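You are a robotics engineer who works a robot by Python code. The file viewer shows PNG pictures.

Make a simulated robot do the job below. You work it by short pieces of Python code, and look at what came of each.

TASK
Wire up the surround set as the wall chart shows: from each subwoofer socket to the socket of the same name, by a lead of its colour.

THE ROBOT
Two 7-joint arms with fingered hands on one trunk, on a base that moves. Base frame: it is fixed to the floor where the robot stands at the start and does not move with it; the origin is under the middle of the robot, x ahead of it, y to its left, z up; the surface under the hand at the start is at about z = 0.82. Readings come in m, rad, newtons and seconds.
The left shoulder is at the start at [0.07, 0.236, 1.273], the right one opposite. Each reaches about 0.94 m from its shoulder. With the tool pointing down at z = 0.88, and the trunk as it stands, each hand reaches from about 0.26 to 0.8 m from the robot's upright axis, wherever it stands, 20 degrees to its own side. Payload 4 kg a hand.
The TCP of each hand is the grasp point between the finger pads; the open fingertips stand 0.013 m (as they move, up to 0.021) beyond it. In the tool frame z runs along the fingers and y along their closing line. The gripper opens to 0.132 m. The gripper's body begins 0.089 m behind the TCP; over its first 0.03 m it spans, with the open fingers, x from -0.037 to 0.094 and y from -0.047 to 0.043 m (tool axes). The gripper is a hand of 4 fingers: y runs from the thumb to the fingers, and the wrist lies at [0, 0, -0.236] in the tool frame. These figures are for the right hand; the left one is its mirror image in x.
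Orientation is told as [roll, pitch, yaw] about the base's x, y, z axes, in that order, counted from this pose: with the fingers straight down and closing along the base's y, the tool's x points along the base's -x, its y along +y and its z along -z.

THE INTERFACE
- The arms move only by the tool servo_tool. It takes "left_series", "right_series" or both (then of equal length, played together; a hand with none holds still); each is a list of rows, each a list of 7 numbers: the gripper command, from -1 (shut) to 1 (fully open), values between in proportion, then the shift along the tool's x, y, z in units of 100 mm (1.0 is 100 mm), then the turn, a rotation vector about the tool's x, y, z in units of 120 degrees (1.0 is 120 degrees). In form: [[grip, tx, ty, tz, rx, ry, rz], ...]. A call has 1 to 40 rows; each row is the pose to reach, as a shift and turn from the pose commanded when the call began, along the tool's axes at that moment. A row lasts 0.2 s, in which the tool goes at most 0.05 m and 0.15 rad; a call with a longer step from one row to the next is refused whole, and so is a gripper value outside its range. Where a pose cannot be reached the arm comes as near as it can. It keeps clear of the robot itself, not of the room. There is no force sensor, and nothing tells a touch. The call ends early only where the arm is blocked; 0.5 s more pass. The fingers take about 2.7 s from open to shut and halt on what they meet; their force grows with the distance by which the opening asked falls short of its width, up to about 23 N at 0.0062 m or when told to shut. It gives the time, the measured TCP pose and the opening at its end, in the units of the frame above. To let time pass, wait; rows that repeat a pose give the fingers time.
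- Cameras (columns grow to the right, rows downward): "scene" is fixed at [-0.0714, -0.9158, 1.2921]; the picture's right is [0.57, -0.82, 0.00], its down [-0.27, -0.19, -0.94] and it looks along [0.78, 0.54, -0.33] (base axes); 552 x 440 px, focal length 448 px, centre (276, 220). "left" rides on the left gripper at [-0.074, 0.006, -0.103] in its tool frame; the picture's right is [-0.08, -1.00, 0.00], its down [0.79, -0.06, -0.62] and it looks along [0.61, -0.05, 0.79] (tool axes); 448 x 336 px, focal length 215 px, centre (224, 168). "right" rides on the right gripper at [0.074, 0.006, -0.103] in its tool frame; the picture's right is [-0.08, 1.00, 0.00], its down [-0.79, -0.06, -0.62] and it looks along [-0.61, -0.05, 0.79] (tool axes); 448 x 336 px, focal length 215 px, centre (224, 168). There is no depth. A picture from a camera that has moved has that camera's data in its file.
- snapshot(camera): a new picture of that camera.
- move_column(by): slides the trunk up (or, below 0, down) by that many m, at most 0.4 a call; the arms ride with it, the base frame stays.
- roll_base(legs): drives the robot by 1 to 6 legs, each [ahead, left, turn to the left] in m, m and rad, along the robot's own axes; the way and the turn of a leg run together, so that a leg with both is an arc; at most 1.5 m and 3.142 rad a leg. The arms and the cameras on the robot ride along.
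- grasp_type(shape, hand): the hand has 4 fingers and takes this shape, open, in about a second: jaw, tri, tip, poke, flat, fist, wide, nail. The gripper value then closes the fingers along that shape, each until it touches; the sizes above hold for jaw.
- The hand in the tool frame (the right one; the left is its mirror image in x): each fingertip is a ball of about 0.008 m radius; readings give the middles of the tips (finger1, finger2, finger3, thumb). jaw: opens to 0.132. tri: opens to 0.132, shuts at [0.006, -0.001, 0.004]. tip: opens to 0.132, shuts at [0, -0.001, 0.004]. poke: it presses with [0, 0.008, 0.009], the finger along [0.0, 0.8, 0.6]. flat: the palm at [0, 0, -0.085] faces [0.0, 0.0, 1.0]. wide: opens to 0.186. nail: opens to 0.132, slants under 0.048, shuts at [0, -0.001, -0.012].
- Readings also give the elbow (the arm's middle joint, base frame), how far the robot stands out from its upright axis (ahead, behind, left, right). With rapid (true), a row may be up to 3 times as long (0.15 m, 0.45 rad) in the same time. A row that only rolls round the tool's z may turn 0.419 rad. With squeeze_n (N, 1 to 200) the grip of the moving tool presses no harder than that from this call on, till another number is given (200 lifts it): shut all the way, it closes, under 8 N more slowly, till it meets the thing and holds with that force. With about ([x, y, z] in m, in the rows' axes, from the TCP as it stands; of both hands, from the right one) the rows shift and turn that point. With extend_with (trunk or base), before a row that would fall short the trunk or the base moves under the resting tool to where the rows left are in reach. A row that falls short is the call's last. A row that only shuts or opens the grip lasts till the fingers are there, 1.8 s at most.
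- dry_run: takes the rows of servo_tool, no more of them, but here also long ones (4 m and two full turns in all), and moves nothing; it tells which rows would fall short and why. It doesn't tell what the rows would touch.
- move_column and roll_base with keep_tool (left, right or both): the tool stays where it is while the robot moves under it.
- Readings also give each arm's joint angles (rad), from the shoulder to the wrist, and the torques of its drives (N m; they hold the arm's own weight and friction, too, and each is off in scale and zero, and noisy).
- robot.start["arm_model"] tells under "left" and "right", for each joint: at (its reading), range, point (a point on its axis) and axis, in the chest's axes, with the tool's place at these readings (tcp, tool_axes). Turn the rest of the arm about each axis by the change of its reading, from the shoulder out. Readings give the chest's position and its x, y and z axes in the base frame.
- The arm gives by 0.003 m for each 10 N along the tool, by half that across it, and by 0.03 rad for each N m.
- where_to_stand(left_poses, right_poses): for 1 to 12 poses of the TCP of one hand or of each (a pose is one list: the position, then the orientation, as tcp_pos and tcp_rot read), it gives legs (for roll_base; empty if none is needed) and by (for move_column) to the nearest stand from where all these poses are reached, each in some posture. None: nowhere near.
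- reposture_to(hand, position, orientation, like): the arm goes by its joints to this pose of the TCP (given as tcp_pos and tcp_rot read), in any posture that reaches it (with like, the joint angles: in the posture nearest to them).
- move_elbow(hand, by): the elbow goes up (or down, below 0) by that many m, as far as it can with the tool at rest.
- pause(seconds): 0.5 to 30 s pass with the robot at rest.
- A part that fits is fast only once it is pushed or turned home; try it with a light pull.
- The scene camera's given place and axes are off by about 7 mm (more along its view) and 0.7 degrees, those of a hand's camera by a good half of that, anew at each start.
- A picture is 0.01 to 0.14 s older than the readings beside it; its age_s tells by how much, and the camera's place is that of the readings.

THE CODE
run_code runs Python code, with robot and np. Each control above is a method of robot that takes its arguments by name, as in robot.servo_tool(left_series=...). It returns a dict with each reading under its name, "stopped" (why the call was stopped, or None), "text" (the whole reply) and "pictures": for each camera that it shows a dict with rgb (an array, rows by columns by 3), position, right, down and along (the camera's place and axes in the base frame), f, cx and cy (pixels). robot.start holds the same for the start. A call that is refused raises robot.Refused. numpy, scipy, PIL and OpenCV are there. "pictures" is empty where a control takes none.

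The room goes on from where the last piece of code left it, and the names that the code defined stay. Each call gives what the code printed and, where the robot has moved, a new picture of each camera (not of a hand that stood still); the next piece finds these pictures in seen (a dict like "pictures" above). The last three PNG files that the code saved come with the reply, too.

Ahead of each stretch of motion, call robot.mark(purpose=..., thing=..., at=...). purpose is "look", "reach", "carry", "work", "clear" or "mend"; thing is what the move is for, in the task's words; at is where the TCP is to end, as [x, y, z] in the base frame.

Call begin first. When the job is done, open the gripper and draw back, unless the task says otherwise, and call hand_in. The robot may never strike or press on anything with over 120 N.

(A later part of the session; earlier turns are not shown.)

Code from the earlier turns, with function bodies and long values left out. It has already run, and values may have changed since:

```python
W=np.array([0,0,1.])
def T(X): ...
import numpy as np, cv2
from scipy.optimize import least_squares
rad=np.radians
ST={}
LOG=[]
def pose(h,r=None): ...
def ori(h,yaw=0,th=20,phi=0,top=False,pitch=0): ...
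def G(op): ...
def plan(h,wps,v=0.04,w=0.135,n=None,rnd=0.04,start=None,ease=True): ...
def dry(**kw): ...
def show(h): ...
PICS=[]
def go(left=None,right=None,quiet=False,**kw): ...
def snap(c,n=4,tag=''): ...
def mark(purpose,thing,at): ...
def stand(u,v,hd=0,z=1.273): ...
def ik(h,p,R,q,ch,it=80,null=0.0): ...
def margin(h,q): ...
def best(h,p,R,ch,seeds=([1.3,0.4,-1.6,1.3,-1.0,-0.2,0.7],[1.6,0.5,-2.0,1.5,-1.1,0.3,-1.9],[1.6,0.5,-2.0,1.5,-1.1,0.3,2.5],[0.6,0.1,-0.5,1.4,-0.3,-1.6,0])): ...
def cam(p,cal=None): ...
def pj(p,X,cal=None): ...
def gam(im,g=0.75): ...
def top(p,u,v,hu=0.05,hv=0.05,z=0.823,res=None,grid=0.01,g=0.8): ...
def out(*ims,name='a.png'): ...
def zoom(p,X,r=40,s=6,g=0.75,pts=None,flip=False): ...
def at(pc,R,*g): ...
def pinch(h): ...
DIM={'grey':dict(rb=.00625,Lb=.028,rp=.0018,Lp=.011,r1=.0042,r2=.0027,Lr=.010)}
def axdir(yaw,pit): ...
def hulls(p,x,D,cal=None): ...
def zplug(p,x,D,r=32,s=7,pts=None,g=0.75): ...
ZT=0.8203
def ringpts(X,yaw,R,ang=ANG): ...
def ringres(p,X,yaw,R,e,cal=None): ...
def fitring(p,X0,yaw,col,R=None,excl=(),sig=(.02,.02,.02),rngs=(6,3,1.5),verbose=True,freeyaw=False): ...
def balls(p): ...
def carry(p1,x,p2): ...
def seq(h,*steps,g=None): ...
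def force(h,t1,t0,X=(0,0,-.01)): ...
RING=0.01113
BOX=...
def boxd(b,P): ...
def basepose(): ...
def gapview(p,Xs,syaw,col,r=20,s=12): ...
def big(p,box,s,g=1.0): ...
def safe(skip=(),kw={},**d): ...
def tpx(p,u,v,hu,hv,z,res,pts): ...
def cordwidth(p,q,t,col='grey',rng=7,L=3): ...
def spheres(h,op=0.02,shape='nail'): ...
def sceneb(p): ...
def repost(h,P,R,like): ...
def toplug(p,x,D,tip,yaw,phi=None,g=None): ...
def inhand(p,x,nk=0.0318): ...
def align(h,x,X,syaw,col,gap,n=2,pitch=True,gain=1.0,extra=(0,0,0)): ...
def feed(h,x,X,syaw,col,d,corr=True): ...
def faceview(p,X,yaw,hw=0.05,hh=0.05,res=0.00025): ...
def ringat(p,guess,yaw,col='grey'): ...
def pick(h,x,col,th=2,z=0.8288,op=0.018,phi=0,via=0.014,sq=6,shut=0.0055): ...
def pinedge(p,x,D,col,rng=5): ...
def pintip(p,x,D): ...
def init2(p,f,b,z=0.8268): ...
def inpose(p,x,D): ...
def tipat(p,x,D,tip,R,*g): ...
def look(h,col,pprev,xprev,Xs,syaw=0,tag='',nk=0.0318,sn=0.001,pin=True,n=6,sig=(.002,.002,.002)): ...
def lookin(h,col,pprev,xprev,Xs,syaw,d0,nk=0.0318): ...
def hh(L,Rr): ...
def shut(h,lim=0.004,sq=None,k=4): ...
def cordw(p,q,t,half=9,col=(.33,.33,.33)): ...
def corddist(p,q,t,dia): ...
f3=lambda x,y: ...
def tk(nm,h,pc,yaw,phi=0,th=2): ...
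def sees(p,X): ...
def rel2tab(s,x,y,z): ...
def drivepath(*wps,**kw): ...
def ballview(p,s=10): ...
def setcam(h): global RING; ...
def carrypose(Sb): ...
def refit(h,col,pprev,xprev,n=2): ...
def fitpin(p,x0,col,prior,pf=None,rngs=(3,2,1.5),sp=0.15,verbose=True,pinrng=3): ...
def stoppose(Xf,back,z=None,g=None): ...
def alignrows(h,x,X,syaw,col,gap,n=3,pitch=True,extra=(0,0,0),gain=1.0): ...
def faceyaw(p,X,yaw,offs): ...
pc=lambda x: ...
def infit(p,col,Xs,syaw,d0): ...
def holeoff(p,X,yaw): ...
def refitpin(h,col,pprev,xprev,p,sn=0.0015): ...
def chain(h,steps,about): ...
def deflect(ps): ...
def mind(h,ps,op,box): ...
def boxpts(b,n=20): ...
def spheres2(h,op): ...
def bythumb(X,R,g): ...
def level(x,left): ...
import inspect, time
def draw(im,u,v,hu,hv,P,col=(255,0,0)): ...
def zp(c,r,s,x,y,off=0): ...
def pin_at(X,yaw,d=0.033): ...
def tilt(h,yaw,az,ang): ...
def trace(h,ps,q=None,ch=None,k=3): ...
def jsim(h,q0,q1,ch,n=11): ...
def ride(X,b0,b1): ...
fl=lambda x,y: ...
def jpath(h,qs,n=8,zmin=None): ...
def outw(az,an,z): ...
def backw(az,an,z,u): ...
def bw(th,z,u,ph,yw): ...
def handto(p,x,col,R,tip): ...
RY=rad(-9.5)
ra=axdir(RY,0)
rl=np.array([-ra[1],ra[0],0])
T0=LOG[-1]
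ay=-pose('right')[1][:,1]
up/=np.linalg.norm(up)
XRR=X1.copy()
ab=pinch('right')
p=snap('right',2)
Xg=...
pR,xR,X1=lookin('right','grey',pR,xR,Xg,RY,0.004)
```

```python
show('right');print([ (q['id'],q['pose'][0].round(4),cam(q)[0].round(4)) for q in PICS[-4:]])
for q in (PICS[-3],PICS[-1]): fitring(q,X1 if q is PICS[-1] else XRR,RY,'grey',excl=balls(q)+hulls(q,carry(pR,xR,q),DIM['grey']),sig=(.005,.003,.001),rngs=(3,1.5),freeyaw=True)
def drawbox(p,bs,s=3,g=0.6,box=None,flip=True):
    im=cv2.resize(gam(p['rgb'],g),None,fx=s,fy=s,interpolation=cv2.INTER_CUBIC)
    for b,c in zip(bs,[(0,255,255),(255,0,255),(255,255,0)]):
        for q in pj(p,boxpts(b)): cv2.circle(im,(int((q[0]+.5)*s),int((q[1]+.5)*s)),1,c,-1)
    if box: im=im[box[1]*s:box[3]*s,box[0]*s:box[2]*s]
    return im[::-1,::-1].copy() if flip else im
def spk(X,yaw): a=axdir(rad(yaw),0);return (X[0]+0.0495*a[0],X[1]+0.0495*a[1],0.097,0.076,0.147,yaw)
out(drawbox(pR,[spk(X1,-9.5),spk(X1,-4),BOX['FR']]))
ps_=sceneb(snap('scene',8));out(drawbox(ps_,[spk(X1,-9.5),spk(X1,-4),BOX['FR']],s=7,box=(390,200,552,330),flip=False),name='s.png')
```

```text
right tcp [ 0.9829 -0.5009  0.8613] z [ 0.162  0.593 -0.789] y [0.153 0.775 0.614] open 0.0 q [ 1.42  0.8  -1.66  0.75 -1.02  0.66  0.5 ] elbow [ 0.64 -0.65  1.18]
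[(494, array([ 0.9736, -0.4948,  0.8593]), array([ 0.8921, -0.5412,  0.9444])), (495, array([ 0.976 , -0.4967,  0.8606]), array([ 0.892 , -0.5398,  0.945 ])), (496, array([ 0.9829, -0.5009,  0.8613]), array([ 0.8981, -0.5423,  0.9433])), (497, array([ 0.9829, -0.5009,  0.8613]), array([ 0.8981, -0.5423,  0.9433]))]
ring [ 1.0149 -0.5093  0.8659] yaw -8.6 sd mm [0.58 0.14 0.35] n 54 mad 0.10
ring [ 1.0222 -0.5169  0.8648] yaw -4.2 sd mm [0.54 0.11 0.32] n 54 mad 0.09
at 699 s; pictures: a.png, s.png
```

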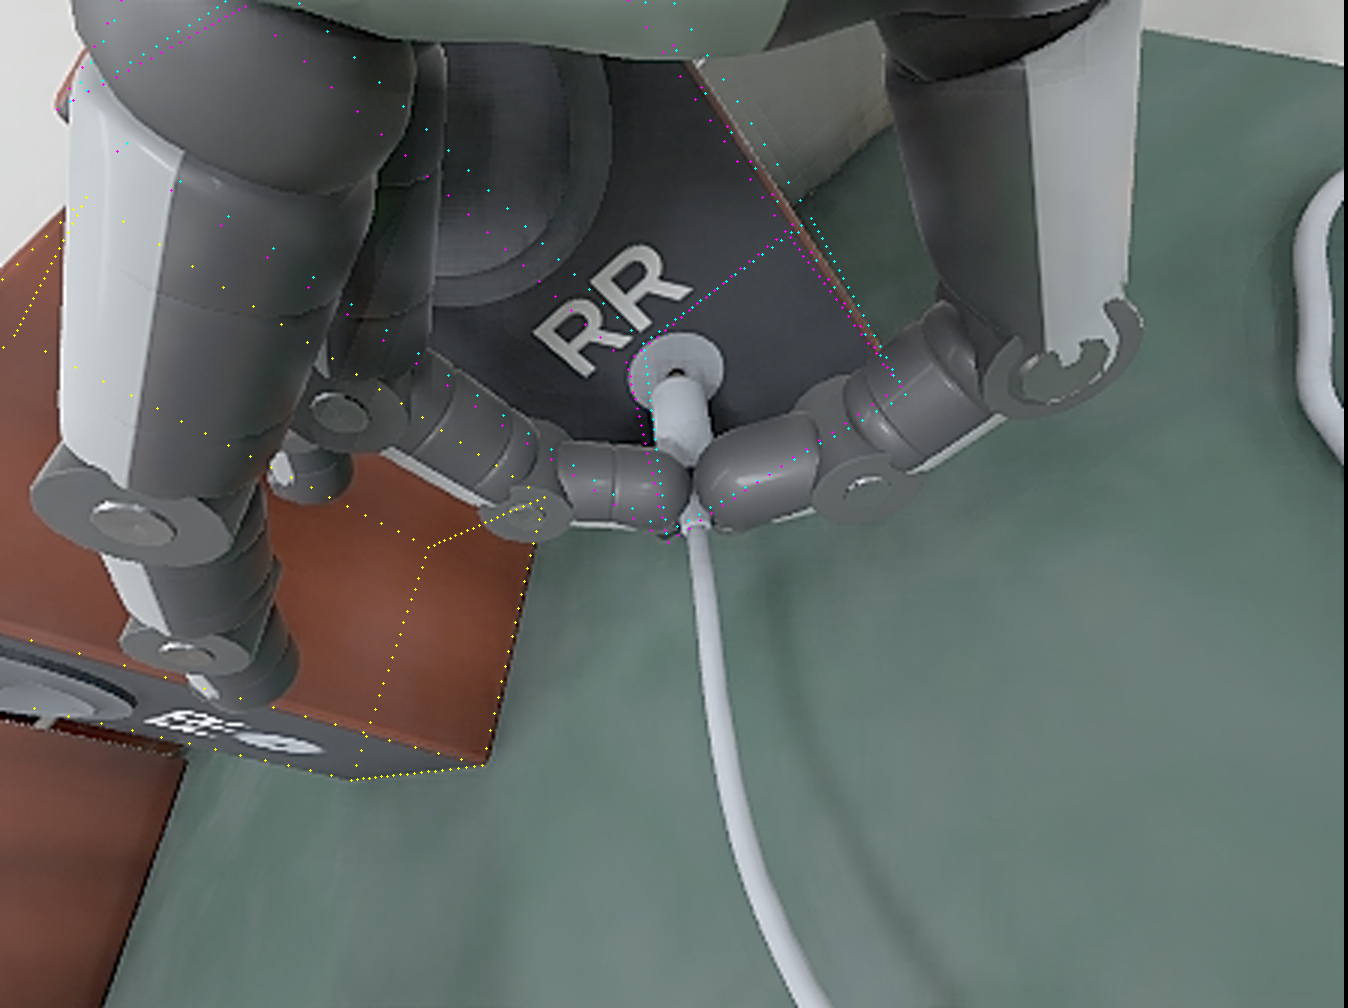

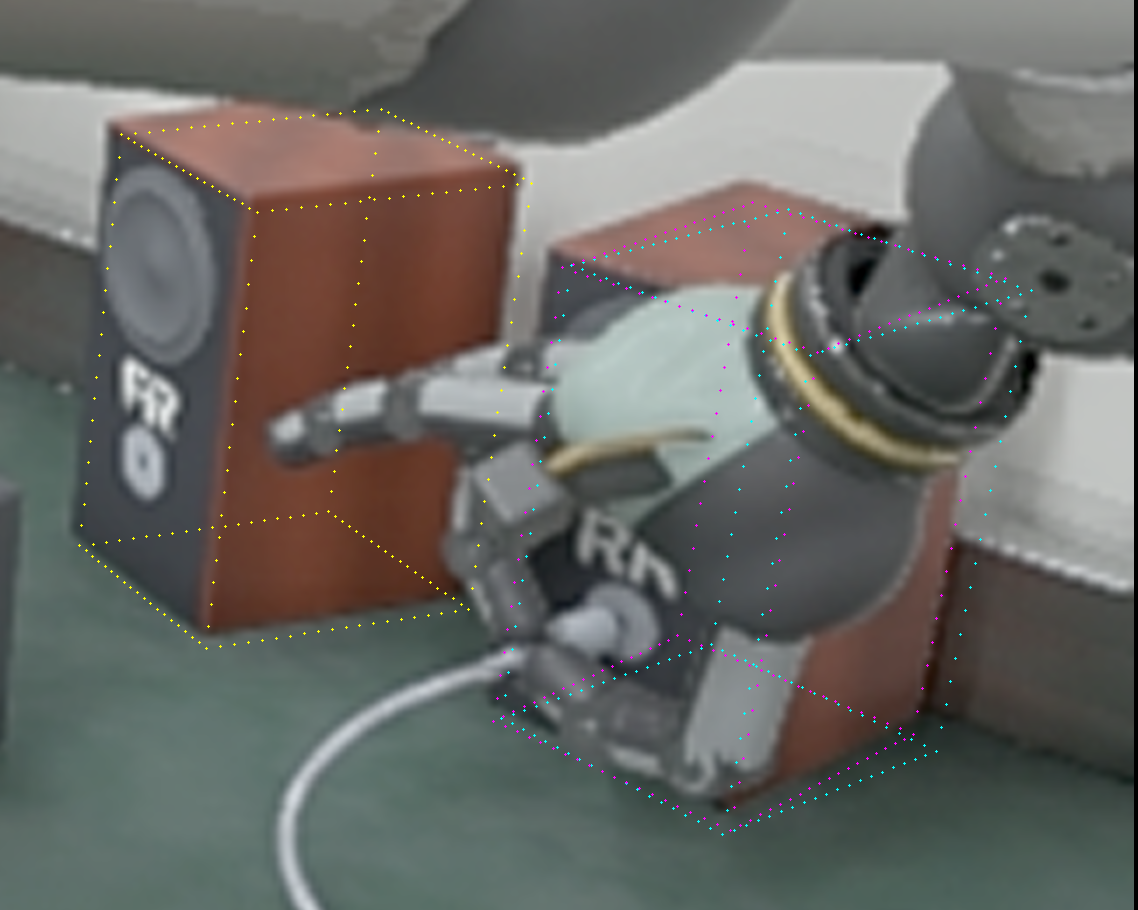

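```python
XRR=np.array([1.0222,-0.5169,0.8648]);RY=rad(-4.2);ra=axdir(RY,0);rl=np.array([-ra[1],ra[0],0]);ab=pinch('right')
r=go(right=chain('right',[(-rl*0.003-ra*0.0015,W*2),(-rl*0.006-ra*0.002+W*0.0004,W*4),(-rl*0.0088-ra*0.001+W*0.0008,W*5.5)],ab),quiet=True)
def follow(h,col,pp,xp,X,yaw,d0):
    "ring with free yaw, then the plug in it"
    time.sleep(.4);p=snap(h,6);ex=balls(p)+hulls(p,carry(pp,xp,p),DIM[col])
    Xg,e=fitring(p,X,yaw,col,excl=ex,sig=(.005,.006,.001),rngs=(8,5,3,1.5),freeyaw=True,verbose=False)
    ys=rad(np.arange(-40,15,0.25));best_=[]
    so=least_squares(lambda z:np.r_[ringres(p,z[:3],z[3],RING,e)/0.2,(z[2]-X[2])/0.001],np.r_[Xg,yaw],x_scale=[.001,.001,.001,.01],loss='soft_l1');z=so.x
    print('ring',z[:3].round(4),'yaw %.1f'%np.degrees(z[3]),'moved',((z[:3]-X)*1e3).round(1));p,x,X1=lookin(h,col,pp,xp,z[:3],z[3],d0);return p,x,X1,z[3]
pR,xR,X1,y1=follow('right','grey',pR,xR,XRR,RY,0.004)
out(zplug(pR,xR,DIM['grey'],30,10,pts=ringpts(X1,y1,RING))[::-1,::-1].copy(),zoom(pR,X1,16,18,flip=True))
```

```text
ring [ 1.0227 -0.5212  0.8655] yaw -0.9 moved [ 0.5 -4.3  0.7]
depth 2.6 yaw err -6.3 pitch 1.7 in hand [ 0.3 -4.2 -8.5] [-0.3  0.4] socket [ 1.0228 -0.5212  0.8655] moved [ 0.1  0.  -0. ] open 0.0
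force on hand [-9.9 -0.4 -2.8] resid [ 1.  -1.  -2.2 -0.5  0.2  0.4  0.2]
at 700 s; pictures: scene, right, a.png
```

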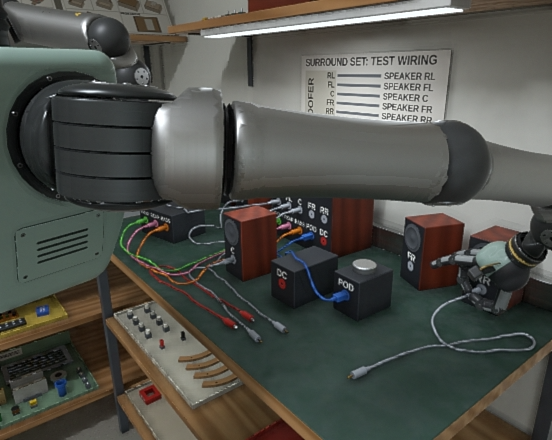

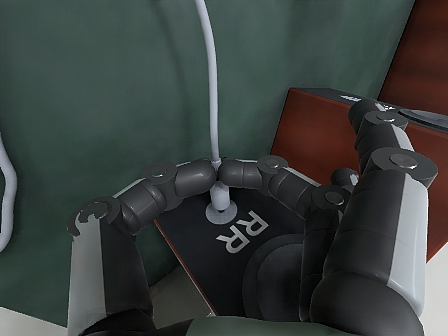

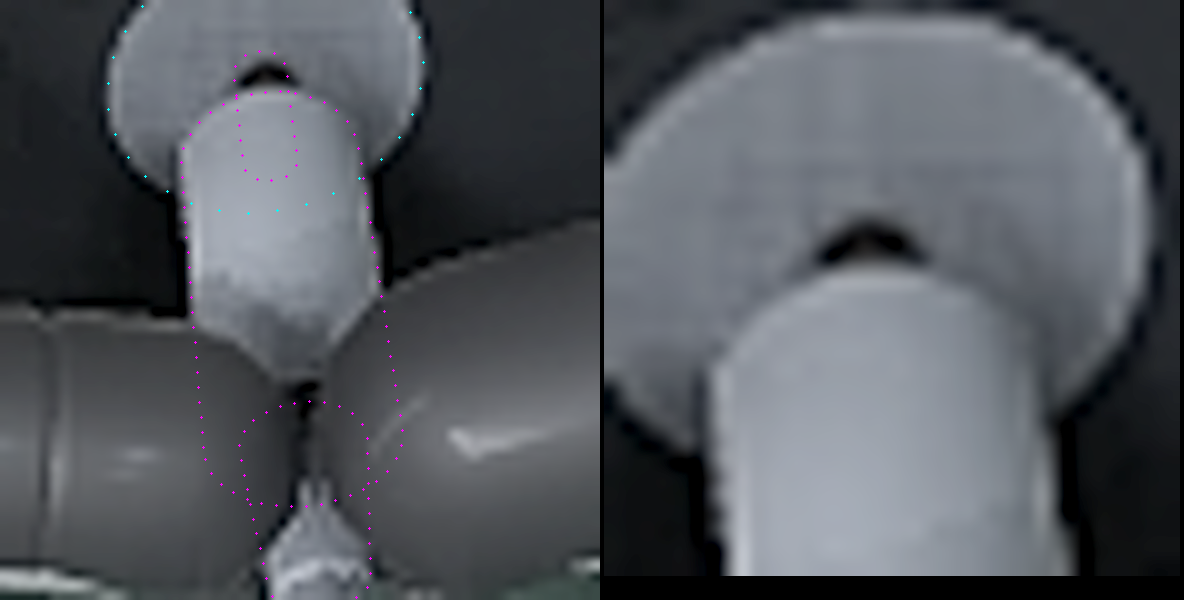

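```python
XRR=X1.copy();RY=rad(-0.7);ra=axdir(RY,0);rl=np.array([-ra[1],ra[0],0]);ab=pinch('right')
r=go(right=chain('right',[(-rl*0.003-ra*0.0005+W*0.0004,W*2),(-rl*0.006+ra*0.0005+W*0.0008,W*3.5)],ab),quiet=True)
pR,xR,X1,y1=follow('right','grey',pR,xR,XRR,RY,0.004)
out(zplug(pR,xR,DIM['grey'],30,10,pts=ringpts(X1,y1,RING))[::-1,::-1].copy(),zoom(pR,X1,16,18,flip=True));show('right')
```

```text
ring [ 1.0242 -0.5227  0.8669] yaw -0.5 moved [ 1.4 -1.5  1.4]
depth 3.5 yaw err -2.2 pitch 0.7 in hand [-1.1 -3.4 -6. ] [-0.3  2. ] socket [ 1.0241 -0.5227  0.8669] moved [-0.1 -0.   0. ] open 0.0
force on hand [-6.8  1.2 -3.2] resid [ 0.7 -3.  -5.  -2.5  0.5  1.2 -0.3]
right tcp [ 0.9853 -0.5144  0.8639] z [ 0.073  0.61  -0.789] y [0.024 0.79  0.613] open 0.0 q [ 1.49  0.64 -2.02  0.48 -0.97  1.03  0.38] elbow [ 0.66 -0.61  1.19]
at 701 s; pictures: scene, right, a.png
```

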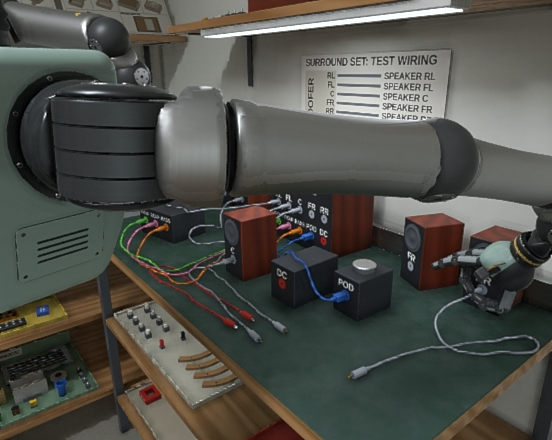

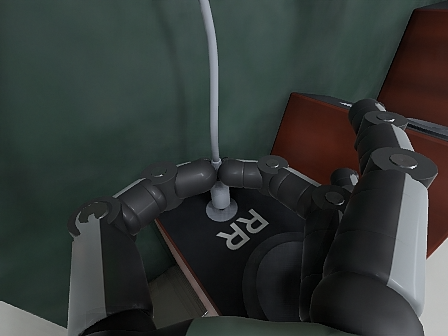

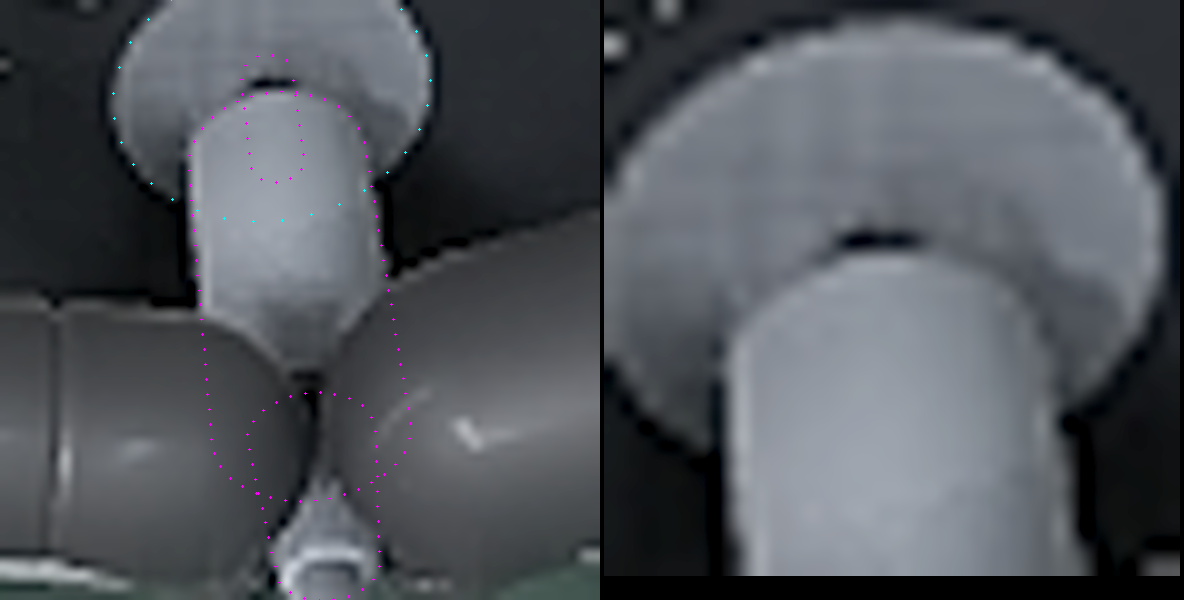

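```python
XRR=X1.copy();RY=rad(-0.3);ra=axdir(RY,0);rl=np.array([-ra[1],ra[0],0]);ab=pinch('right');ay=-pose('right')[1][:,1]
ps=chain('right',[(-rl*0.0012+ra*0.002,ay*1.2),(-rl*0.002+ra*0.006,ay*2.4),(-rl*0.002+ra*0.010,ay*3.4),(-rl*0.002+ra*0.013,ay*4)],ab);print(dry(right=ps).split('\n')[0])
assert dry(right=ps).startswith('every')
r=go(right=ps,quiet=True)
pR,xR,X1,y1=follow('right','grey',pR,xR,XRR,RY,0.008);infit(pR,'grey',X1,y1,0.009)
out(zplug(pR,xR,DIM['grey'],30,10,pts=ringpts(X1,y1,RING))[::-1,::-1].copy(),gapview(pR,X1,y1,'grey')[::-1,::-1].copy());show('right')
```

```text
every row is in reach
ring [ 1.0227 -0.5222  0.8653] yaw -0.2 moved [-1.3  0.6 -1.7]
depth 8.4 yaw err 1.6 pitch 0.1 in hand [ 0.6 -3.9 -7.7] [2.9 8.4] socket [ 1.0227 -0.5222  0.8653] moved [-0.1 -0.   0. ] open 0.0
force on hand [-31.4   1.4  -1.3] resid [ 0.8 -0.5 -2.6  0.   0.3 -0.1 -2.3]
504 depth 8.2 yaw 2.2 pitch -0.9 ring [ 1.0227 -0.5222  0.8653] pinch-ring [-33.8  -3.8   6.2] hand yaw -6.1
right tcp [ 0.9909 -0.5152  0.8618] z [ 0.133  0.608 -0.783] y [0.031 0.787 0.616] open 0.0 q [ 1.46  0.67 -1.89  0.5  -0.99  0.92  0.36] elbow [ 0.66 -0.61  1.18]
at 702 s; pictures: scene, right, a.png
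```

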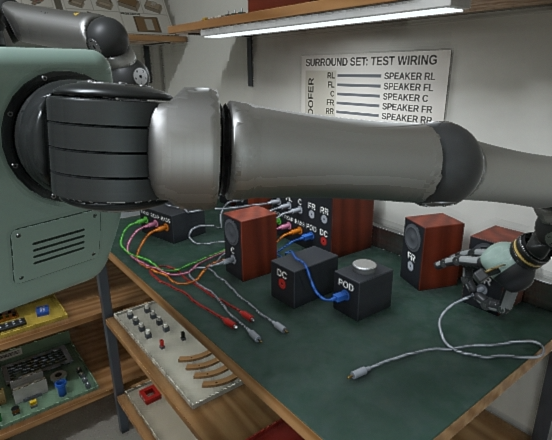

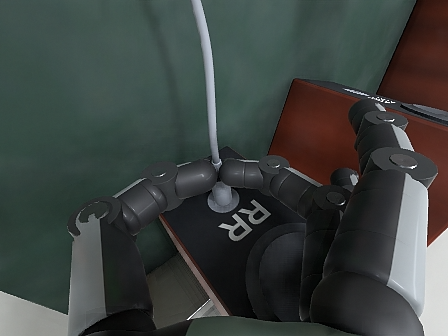

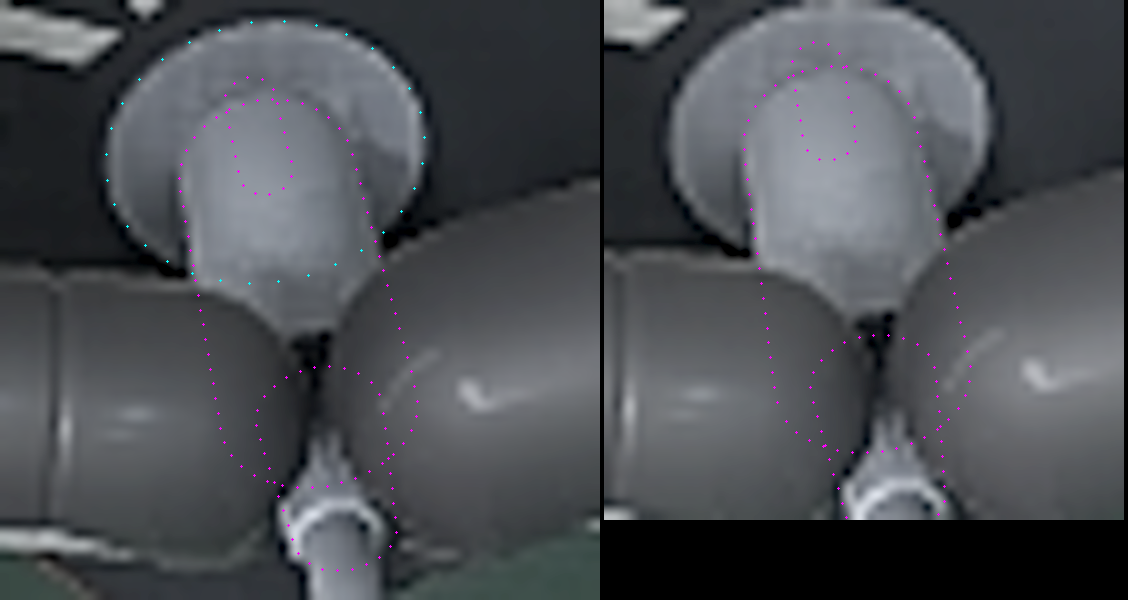

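```python
XRR=X1.copy();RY=0.0;ra=axdir(RY,0);rl=np.array([-ra[1],ra[0],0])
for q in PICS[-4:]:
    if q['cam']=='right': infit(q,'grey',XRR,RY,0.004 if q['id']<503 else 0.009)
r=go(right=seq('right',-ra*0.007,-ra*0.0125+rl*0.0005),quiet=True)
pR,xR,X1,y1=follow('right','grey',pR,xR,XRR,RY,0.009);infit(pR,'grey',X1,RY,0.009)
out(zplug(pR,xR,DIM['grey'],30,10,pts=ringpts(X1,y1,RING))[::-1,::-1].copy(),gapview(pR,X1,RY,'grey')[::-1,::-1].copy())
```

```text
501 depth 3.3 yaw -2.3 pitch -0.2 ring [ 1.0241 -0.5227  0.8669] pinch-ring [-38.7  -1.    5.8] hand yaw -3.7
502 depth 3.4 yaw -2.3 pitch -0.1 ring [ 1.0241 -0.5227  0.8669] pinch-ring [-38.7  -0.9   5.8] hand yaw -3.7
503 depth 8.1 yaw 2.1 pitch -1.1 ring [ 1.0227 -0.5222  0.8653] pinch-ring [-33.8  -3.6   6.3] hand yaw -6.1
504 depth 8.1 yaw 2.1 pitch -1.2 ring [ 1.0227 -0.5222  0.8653] pinch-ring [-33.9  -3.7   6.3] hand yaw -6.1
ring [ 1.0229 -0.5223  0.8654] yaw -0.2 moved [ 0.2 -0.1  0.1]
depth 8.4 yaw err -0.1 pitch -0.6 in hand [ 0.1 -4.9 -6.9] [0.4 8.5] socket [ 1.0229 -0.5223  0.8654] moved [ 0. -0. -0.] open 0.0
force on hand [ 1.6 -1.7 -2.4] resid [ 0.6 -0.9 -0.8 -0.8 -0.2  0.  -0.4]
506 depth 7.6 yaw 0.4 pitch -1.6 ring [ 1.0229 -0.5223  0.8654] pinch-ring [-33.7  -2.5   6.6] hand yaw -6.0
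at 703 s; pictures: scene, a.png
```

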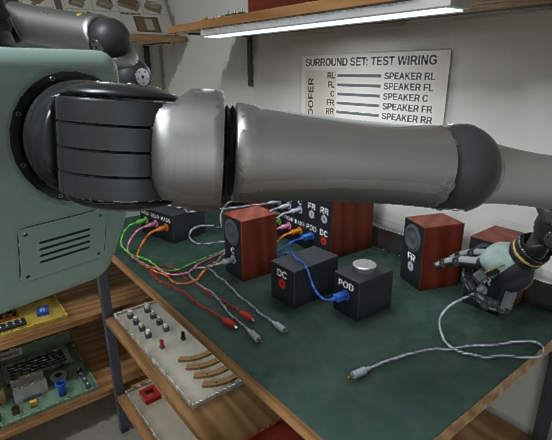

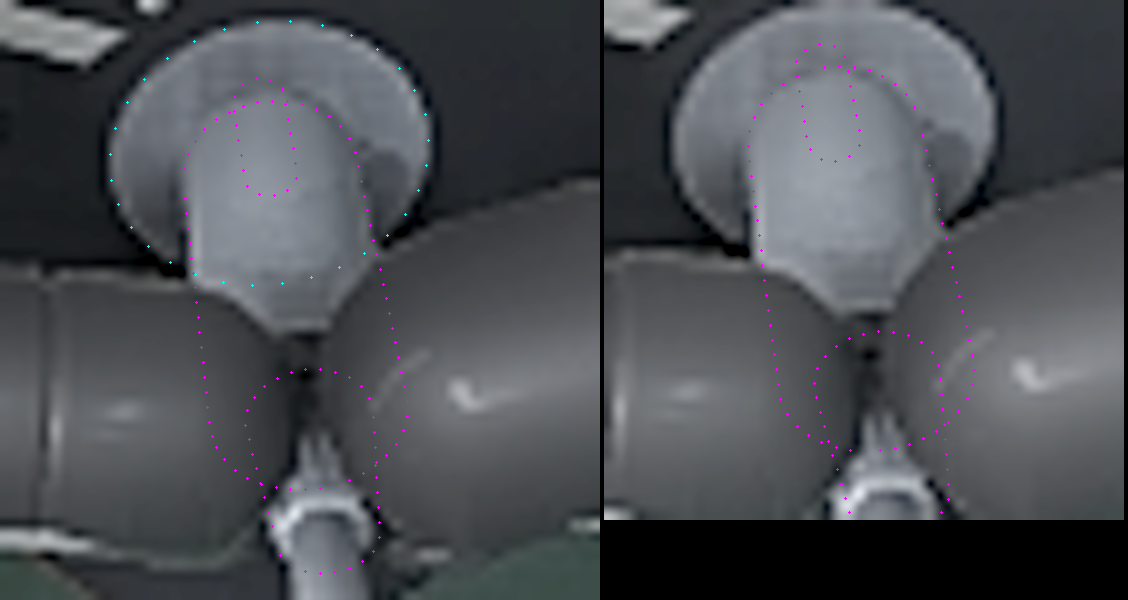

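```python
r=go(right=seq('right',-ra*0.0018),quiet=True)
pR,xR,X1,y1=follow('right','grey',pR,xR,XRR,RY,0.009);infit(pR,'grey',X1,RY,0.009)
out(gapview(pR,X1,RY,'grey')[::-1,::-1].copy(),big(pR,(200,165,250,225),10))
```

```text
ring [ 1.0213 -0.5226  0.8663] yaw -1.0 moved [-1.4 -0.4  1. ]
depth 8.1 yaw err 0.4 pitch -2.2 in hand [-1.5 -4.3 -6.8] [-0.8  9.6] socket [ 1.0213 -0.5226  0.8663] moved [ 0.  0. -0.] open 0.0
force on hand [ 3.3 -0.5 -1.9] resid [ 0.1  0.5 -1.2  0.4  0.6  0.7  0.7]
508 depth 8.6 yaw -1.4 pitch -1.8 ring [ 1.0214 -0.5225  0.8662] pinch-ring [-34.5  -2.6   7.3] hand yaw -5.9
at 703 s; pictures: scene, a.png
```

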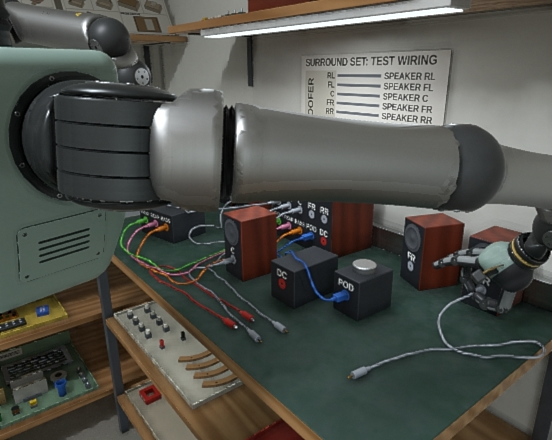

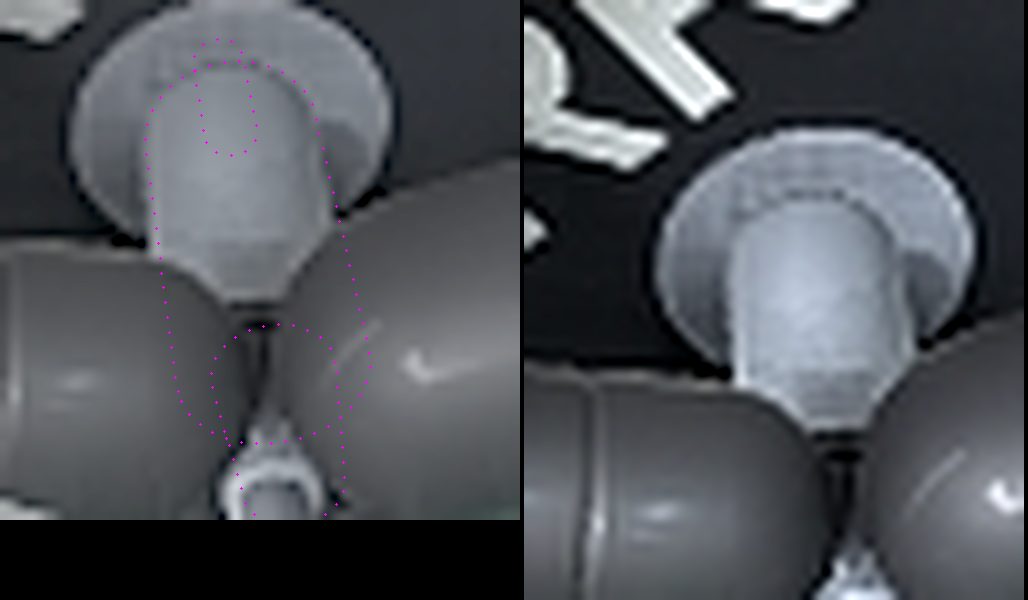

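```python
XRR=X1.copy();BOX['RR']=spk(XRR,-0.5);FY=rad(-22.5);fa=axdir(FY,0);fl_=np.array([-fa[1],fa[0],0]);XFR=np.array([BOX['FR'][0],BOX['FR'][1],0.865])-fa*0.0495;print(XFR)
Pl,rl_,nl=spheres('left',0.02);Pr,rr_,nr=spheres('right',0.0)
SPn=np.array([-0.023,0.102,-0.011])
def rposes(ph): return [at(XFR-fa*d+W*z,ori('right',-22.5,th,ph)) for d,th,z in ((0.062,-2,-0.004),(0.041,-2,-0.003),(0.031,7,0.004))]
def evalL(ch,c,yw,th,ph,RP):
    R=ori('left',yw,th,ph);p=c+W*0.008-R@SPn;Pw=p+Pl@R.T
    d=min((boxd(b,Pw)-rl_).min() for k,b in BOX.items() if k!='FR');dF=boxd(BOX['FR'],Pw)-rl_;far=np.linalg.norm(Pw-(c+W*0.008),axis=1)>0.025;dF2=dF[far].min()
    dsh=(np.hypot(np.maximum(0.85-Pw[:,0],0),np.maximum(1.36-Pw[:,2],0))-rl_).min()
    dh=min((np.linalg.norm(Pw[:,None]-(a+Pr@Q.T)[None],axis=2)-rl_[:,None]-rr_[None]).min() for a,Q in RP)
    if d<0.012 or dF2<0.005 or dF.min()<-0.0015 or dh<0.025: return None
    q,e,pts=ik('left',p,R,[1.5,0.3,-1.8,0.9,-0.6,0.2,0.5],ch,it=50,null=0.5)
    if e>1e-3: return None
    return (round(min(margin('left',q),0.4),2),round(d,3),round(dF2,3),round(dh,3),yw,th,ph,q.round(2).tolist())
for st,phR in [((0.221,-0.269,11.6,1.224),-18),((0.225,-0.30,4,1.224),-18)]:
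    ch=stand(*st);RP=rposes(phR);print(st,'right margins',[round(best('right',a,Q,ch)[0],2) for a,Q in RP])
    res=[]
    for cc in [(0.03,0.018),(0.05,0.018)]:
        c=XFR+fa*cc[0]+fl_*cc[1];c[2]=ZT+0.147
        for yw in (-60,-45,-30,-15,0):
            for th in (30,45,60,70):
                for ph in (-30,-15,0,15):
                    o=evalL(ch,c,yw,th,ph,RP)
                    if o: res.append(o+(cc,))
    for o in sorted(res,key=lambda o:-min(o[0]/0.3,o[3]/0.06,o[1]/0.03))[:8]: print('  ',o)
```

```text
[ 1.0118 -0.3621  0.865 ]
(0.221, -0.269, 11.6, 1.224) right margins [np.float64(0.35), np.float64(0.34), np.float64(0.37)]
   (np.float64(0.16), np.float64(0.041), np.float64(0.012), np.float64(0.035), -15, 70, -15, [1.32, -0.24, -1.39, 0.55, -0.13, -0.46, -0.49], (0.05, 0.018))
   (np.float64(0.19), np.float64(0.03), np.float64(0.012), np.float64(0.028), -30, 70, -15, [1.35, -0.21, -1.42, 0.45, -0.22, -0.09, -0.53], (0.03, 0.018))
   (np.float64(0.23), np.float64(0.04), np.float64(0.016), np.float64(0.027), -30, 70, -30, [1.35, -0.17, -1.41, 0.63, -0.17, -0.3, -0.77], (0.03, 0.018))
   (np.float64(0.13), np.float64(0.061), np.float64(0.012), np.float64(0.027), 0, 70, -15, [1.31, -0.27, -1.45, 0.64, -0.08, -0.82, -0.37], (0.05, 0.018))
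   (np.float64(0.11), np.float64(0.045), np.float64(0.016), np.float64(0.035), -15, 70, -30, [1.33, -0.29, -1.41, 0.55, -0.09, -0.58, -0.73], (0.05, 0.018))
   (np.float64(0.07), np.float64(0.036), np.float64(0.019), np.float64(0.028), -30, 60, -30, [1.4, -0.33, -1.23, 0.38, -0.33, -0.38, -0.89], (0.03, 0.018))
(0.225, -0.3, 4, 1.224) right margins [np.float64(0.38), np.float64(0.36), np.float64(0.37)]
   (0.4, np.float64(0.022), np.float64(0.016), np.float64(0.04), -30, 70, -30, [1.33, 0.11, -1.4, 0.87, -0.18, -0.38, -0.73], (0.05, 0.018))
   (0.4, np.float64(0.037), np.float64(0.015), np.float64(0.037), -15, 60, -15, [1.39, 0.05, -1.38, 0.82, -0.45, -0.62, -0.26], (0.05, 0.018))
   (0.4, np.float64(0.034), np.float64(0.011), np.float64(0.037), -15, 60, 0, [1.35, 0.09, -1.36, 0.8, -0.43, -0.44, -0.09], (0.05, 0.018))
   (0.4, np.float64(0.018), np.float64(0.019), np.float64(0.042), -30, 60, -30, [1.41, 0.01, -1.39, 0.74, -0.39, -0.46, -0.65], (0.05, 0.018))
   (np.float64(0.38), np.float64(0.041), np.float64(0.019), np.float64(0.036), -15, 60, -30, [1.41, -0.02, -1.41, 0.81, -0.42, -0.79, -0.45], (0.05, 0.018))
   (np.float64(0.28), np.float64(0.04), np.float64(0.015), np.float64(0.036), 0, 45, 0, [1.41, -0.12, -1.11, 0.5, -0.73, -0.71, -0.03], (0.05, 0.018))
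   (0.4, np.float64(0.045), np.float64(0.016), np.float64(0.035), -15, 70, -30, [1.35, 0.1, -1.48, 0.99, -0.15, -0.75, -0.57], (0.05, 0.018))
   (0.4, np.float64(0.041), np.float64(0.012), np.float64(0.035), -15, 70, -15, [1.3, 0.14, -1.43, 0.98, -0.16, -0.62, -0.38], (0.05, 0.018))
at 703 s; pictures: none, as the robot has not moved
```

```python
setcam('right')
p0,R0=pose('right');zt=R0[:,2];g=G(0.021)
n1n=np.array([0.612,-0.293,0.8288])
ps=[(p0,R0,g)]+[(a,b,g) for a,b,c in plan('right',[(p0-zt*0.028-ra*0.010,R0),(np.array([0.915,-0.535,0.95]),ori('right',-12,6,-22)),(np.array([0.76,-0.44,1.0]),ori('right',-50,4,-6)),at(n1n+[0.01,-0.02,0.11],ori('right',-88,4,-2)),at(n1n+[0,0,0.05],ori('right',-96,4,-2))],v=0.04,rnd=0.04)]
ps=ps[:-4]+[(a,b,G(0.018)) for a,b,c in ps[-4:]]
print(hh([pose('left')],ps))
mark('clear','grey plug in speaker RR, then on to the last grey lead',ps[-1][0])
r=safe(right=ps);time.sleep(.4);pR=snap('right',8)
out(big(pR,(0,0,448,336),2),name='r.png');out(top(pR,0.64,-0.29,0.08,0.08,z=0.826,grid=0.01),name='a.png')
ps_=sceneb(snap('scene',6));out(big(ps_,(200,160,552,440),3,0.8)[::-1,::-1].copy(),name='s.png')
```

```text
hands apart 0.196 at row 17 (housing-wrist)
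0.19573360371788287
right 18 rows; near: DC-spare 5mm@16, RR-spare 10mm@0, RR-palm 10mm@0
right hand would fall short: row 14, 15, 16, 17, 18 (row 14: joint 5, 7 at its end (1 is at the shoulder); short by 0.024 m and 0.07 rad; another posture of the arm reaches the last pose; with extend_with the robot looks for a place from which the rows are in reach)
right fingertips at the last pose, as now bent (base frame): [[
Traceback (most recent call last):
  File "code471", line 8, in <module>
    r=safe(right=ps);time.sleep(.4);pR=snap('right',8)
RuntimeError: NOT MOVED
at 703 s; pictures: scene
```

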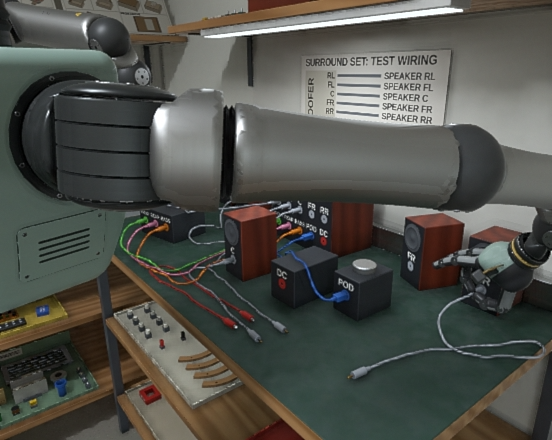

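```python
def nullscan(h,p,R,ch,q7pref=2.5):
    o=[]
    for sd in ([1.6,0.4,-2.0,2.0,-1.0,0.0,q7pref],[2.4,0.3,-2.4,2.0,-0.8,0.6,q7pref],[1.0,0.3,-1.4,2.0,-1.3,-0.8,q7pref],[1.2,0.8,-1.5,2.0,-1.3,-0.5,q7pref],[2.0,0.1,-2.5,2.0,-0.5,0.3,q7pref]):
        q,e,pts=ik(h,p,R,sd,ch,it=80,null=0.3)
        if e<1e-3 and q[6]*q7pref>0: o.append((round(float(margin(h,q)),2),q.round(2).tolist()))
    return max(o) if o else None
for st in [(0.221,-0.269,11.6,1.224),(0.225,-0.30,4,1.224),(0.225,-0.24,4,1.224),(0.225,-0.2,6,1.224)]:
    ch=stand(*st);print(st)
    for yw,th,ph in [(-96,5,-2),(-85,5,-2),(-75,5,-2),(-85,15,-2),(-85,-8,-2)]:
        p,R=at(n1n,ori('right',yw,th,ph));print('   ',yw,th,ph,nullscan('right',p,R,ch))
```

```text
(0.221, -0.269, 11.6, 1.224)
    -96 5 -2 None
    -85 5 -2 None
    -75 5 -2 None
    -85 15 -2 None
    -85 -8 -2 None
(0.225, -0.3, 4, 1.224)
    -96 5 -2 None
    -85 5 -2 None
    -75 5 -2 None
    -85 15 -2 None
    -85 -8 -2 None
(0.225, -0.24, 4, 1.224)
    -96 5 -2 None
    -85 5 -2 None
    -75 5 -2 None
    -85 15 -2 None
    -85 -8 -2 None
(0.225, -0.2, 6, 1.224)
    -96 5 -2 None
    -85 5 -2 None
    -75 5 -2 None
    -85 15 -2 None
    -85 -8 -2 (0.0, [1.44, 0.75, -1.78, 2.22, -1.24, -0.27, 3.0])
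at 703 s; pictures: none, as the robot has not moved
```

```python
Pr2,rr2,nr2=spheres('right',0.02);Pl0,rl0,nl0=spheres('left',0.0);SPr=np.array([0.023,0.102,-0.011])
def lposes(ph): return [at(XFR-fa*d+W*z,ori('left',-22.5,th,ph)) for d,th,z in ((0.062,-2,-0.004),(0.041,-2,-0.003),(0.026,7,0.004))]
def evalR(ch,c,yw,th,ph,LP):
    R=ori('right',yw,th,ph);p=c+W*0.008-R@SPr;Pw=p+Pr2@R.T
    d=min((boxd(b,Pw)-rr2).min() for k,b in BOX.items() if k!='FR');dF=boxd(BOX['FR'],Pw)-rr2;far=np.linalg.norm(Pw-(c+W*0.008),axis=1)>0.025;dF2=dF[far].min()
    dh=min((np.linalg.norm(Pw[:,None]-(a+Pl0@Q.T)[None],axis=2)-rr2[:,None]-rl0[None]).min() for a,Q in LP)
    if d<0.010 or dF2<0.005 or dF.min()<-0.0015 or dh<0.025: return None
    q,e,pts=ik('right',p,R,[1.5,0.3,-1.8,0.9,-0.6,0.2,0.5],ch,it=50,null=0.5)
    if e>1e-3: return None
    return tuple(round(float(a),3) for a in (min(margin('right',q),0.4),d,dF2,dh))+(yw,th,ph,q.round(2).tolist())
for st in [(0.219,-0.38,-12,1.224),(0.219,-0.36,-16,1.224),(0.219,-0.40,-16,1.224)]:
    ch=stand(*st)
    for phL in (-12,0,12): print(st,phL,'left margins',[round(float(best('left',a,Q,ch)[0]),2) for a,Q in lposes(phL)])
    res=[];LP=lposes(5)
    for cc in [(0.03,-0.018),(0.05,-0.018)]:
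        c=XFR+fa*cc[0]+fl_*cc[1];c[2]=ZT+0.147
        for yw in (-30,-15,0,15,30):
            for th in (45,60,70):
                for ph in (-15,0,15,30):
                    o=evalR(ch,c,yw,th,ph,LP)
                    if o: res.append(o+(cc,))
    for o in sorted(res,key=lambda o:-min(o[0]/0.3,o[3]/0.06,o[1]/0.025))[:4]: print('  ',o)
```

```text
(0.219, -0.38, -12, 1.224) -12 left margins [0.31, 0.36, 0.43]
(0.219, -0.38, -12, 1.224) 0 left margins [0.35, 0.34, 0.44]
(0.219, -0.38, -12, 1.224) 12 left margins [0.3, 0.31, 0.39]
   (0.231, 0.016, 0.016, 0.033, 0, 45, 0, [1.4, -0.17, -1.02, 0.43, -0.68, -0.65, -0.23], (0.05, -0.018))
   (0.4, 0.02, 0.012, 0.033, 0, 60, 0, [1.34, 0.07, -1.38, 0.92, -0.44, -0.67, 0.04], (0.05, -0.018))
   (0.388, 0.043, 0.015, 0.033, 0, 60, 15, [1.39, -0.01, -1.4, 0.87, -0.49, -0.82, -0.12], (0.05, -0.018))
   (0.4, 0.021, 0.008, 0.033, 0, 70, 0, [1.26, 0.13, -1.44, 1.05, -0.11, -0.72, -0.11], (0.05, -0.018))
(0.219, -0.36, -16, 1.224) -12 left margins [0.16, 0.36, 0.38]
(0.219, -0.36, -16, 1.224) 0 left margins [0.16, 0.34, 0.42]
(0.219, -0.36, -16, 1.224) 12 left margins [0.3, 0.31, 0.4]
   (0.382, 0.02, 0.012, 0.033, 0, 60, 0, [1.34, -0.02, -1.37, 0.81, -0.42, -0.6, -0.03], (0.05, -0.018))
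   (0.306, 0.043, 0.015, 0.033, 0, 60, 15, [1.38, -0.1, -1.37, 0.78, -0.44, -0.77, -0.22], (0.05, -0.018))
   (0.4, 0.021, 0.008, 0.033, 0, 70, 0, [1.26, 0.05, -1.43, 0.96, -0.11, -0.65, -0.15], (0.05, -0.018))
   (0.4, 0.044, 0.012, 0.033, 0, 70, 15, [1.32, 0.01, -1.48, 0.95, -0.15, -0.77, -0.31], (0.05, -0.018))
(0.219, -0.4, -16, 1.224) -12 left margins [0.12, 0.26, 0.29]
(0.219, -0.4, -16, 1.224) 0 left margins [0.19, 0.35, 0.3]
(0.219, -0.4, -16, 1.224) 12 left margins [0.29, 0.3, 0.35]
   (0.291, 0.02, 0.012, 0.033, 0, 60, 0, [1.33, -0.11, -1.36, 0.75, -0.4, -0.63, -0.04], (0.05, -0.018))
   (0.205, 0.043, 0.015, 0.033, 0, 60, 15, [1.36, -0.2, -1.33, 0.69, -0.39, -0.8, -0.29], (0.05, -0.018))
   (0.368, 0.021, 0.008, 0.033, 0, 70, 0, [1.26, -0.03, -1.45, 0.9, -0.1, -0.68, -0.14], (0.05, -0.018))
   (0.314, 0.044, 0.012, 0.033, 0, 70, 15, [1.32, -0.09, -1.48, 0.88, -0.14, -0.8, -0.31], (0.05, -0.018))
at 703 s; pictures: none, as the robot has not moved
```

```python
S2=(0.219,-0.37,-11)
p0,R0=pose('right');zt=R0[:,2];g=G(0.021)
ps=[(p0,R0,g)]+[(a,b,g) for a,b,c in plan('right',[(p0-zt*0.028-ra*0.010,R0),(np.array([0.915,-0.52,0.96]),ori('right',-2,8,-24)),(np.array([0.795,-0.36,1.05]),ori('right',18,10,-4))],v=0.04,rnd=0.04)]
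mark('clear','grey plug in speaker RR',ps[-1][0])
r=safe(right=ps);time.sleep(.4);pR=snap('right',6)
b0=np.array(basepose());print('after the drive: hand',ride(pose('right')[0],b0,S2).round(2),'elbow',ride(T(ST['right_elbow']),b0,S2).round(2))
ps_=sceneb(snap('scene',8));out(big(ps_,(300,180,552,440),4,0.8)[::-1,::-1].copy(),name='s.png')
```

```text
right 12 rows; near: RR-spare 10mm@0, RR-palm 10mm@0
t 707.9 rows 12 err mm [-1.8  2.2 -0.5] deg [-0.18 -0.35 -0.17]
right tcp [ 0.7932 -0.3578  1.0495] z [ 0.15   0.115 -0.982] y [-0.306  0.95   0.065] open 0.0209 q [ 2.21  0.75 -2.    1.93 -1.28  0.3   1.07] elbow [ 0.61 -0.65  1.38]
after the drive: hand [ 0.71 -0.68  1.05] elbow [ 0.42 -0.87  1.38]
at 708 s; pictures: scene, right, s.png
```

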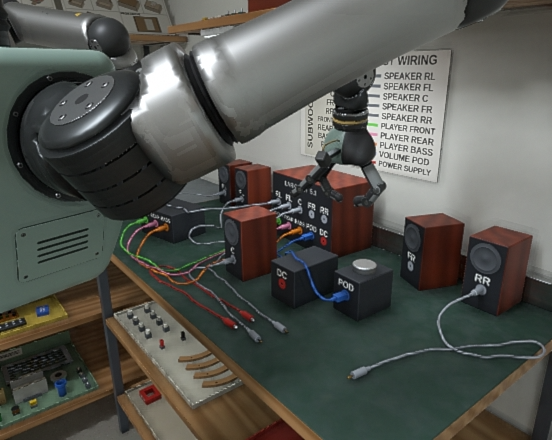

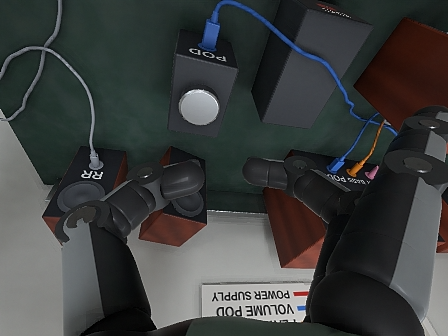

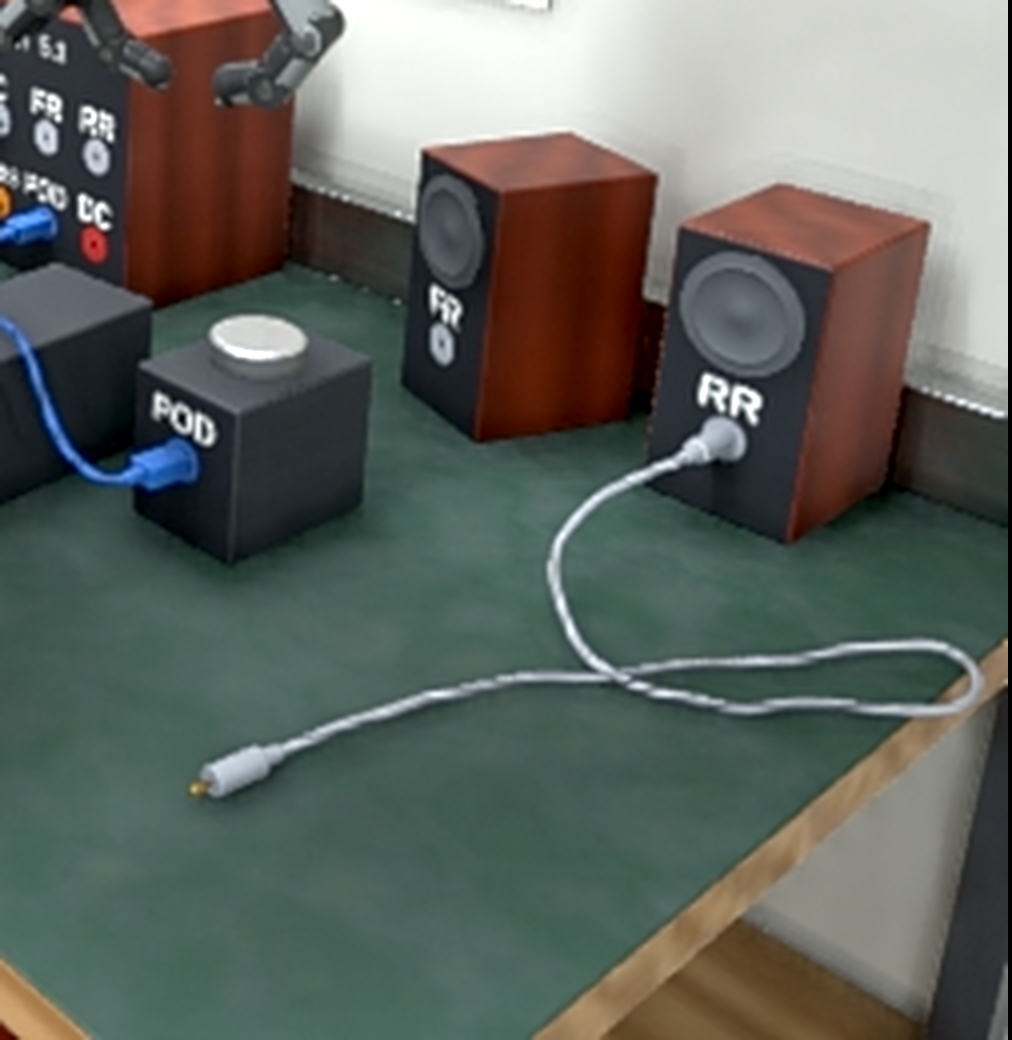

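```python
mark('reach','near plug of the last grey lead (for FR)',(0.612,-0.293,0.817))
r=drivepath((0.208,-0.32,0.3),S2);show('left');show('right');time.sleep(.4)
setcam('left');pL=snap('left',8);pR=snap('right',6)
out(big(pL,(0,0,448,336),2),name='l.png');out(big(pR,(0,0,448,336),2),name='r.png');out(top(pL,0.66,-0.32,0.12,0.14,z=0.826,grid=0.02),name='a.png')
```

```text
base [  0.214  -0.371 -11.762] None t 710.4
left tcp [ 0.6268 -0.2599  1.0391] z [ 0.002 -0.05  -0.999] y [-0.998  0.057 -0.005] open 0.0207 q [ 2.34  0.83 -1.98  2.38 -1.27  0.46  0.1 ] elbow [0.57 0.04 1.39]
right tcp [ 0.7035 -0.6816  1.0482] z [ 0.185  0.048 -0.982] y [0.099 0.993 0.067] open 0.0209 q [ 2.21  0.75 -2.    1.93 -1.28  0.3   1.07] elbow [ 0.42 -0.87  1.38]
at 710 s; pictures: scene, right, left, l.png, r.png, a.png
```

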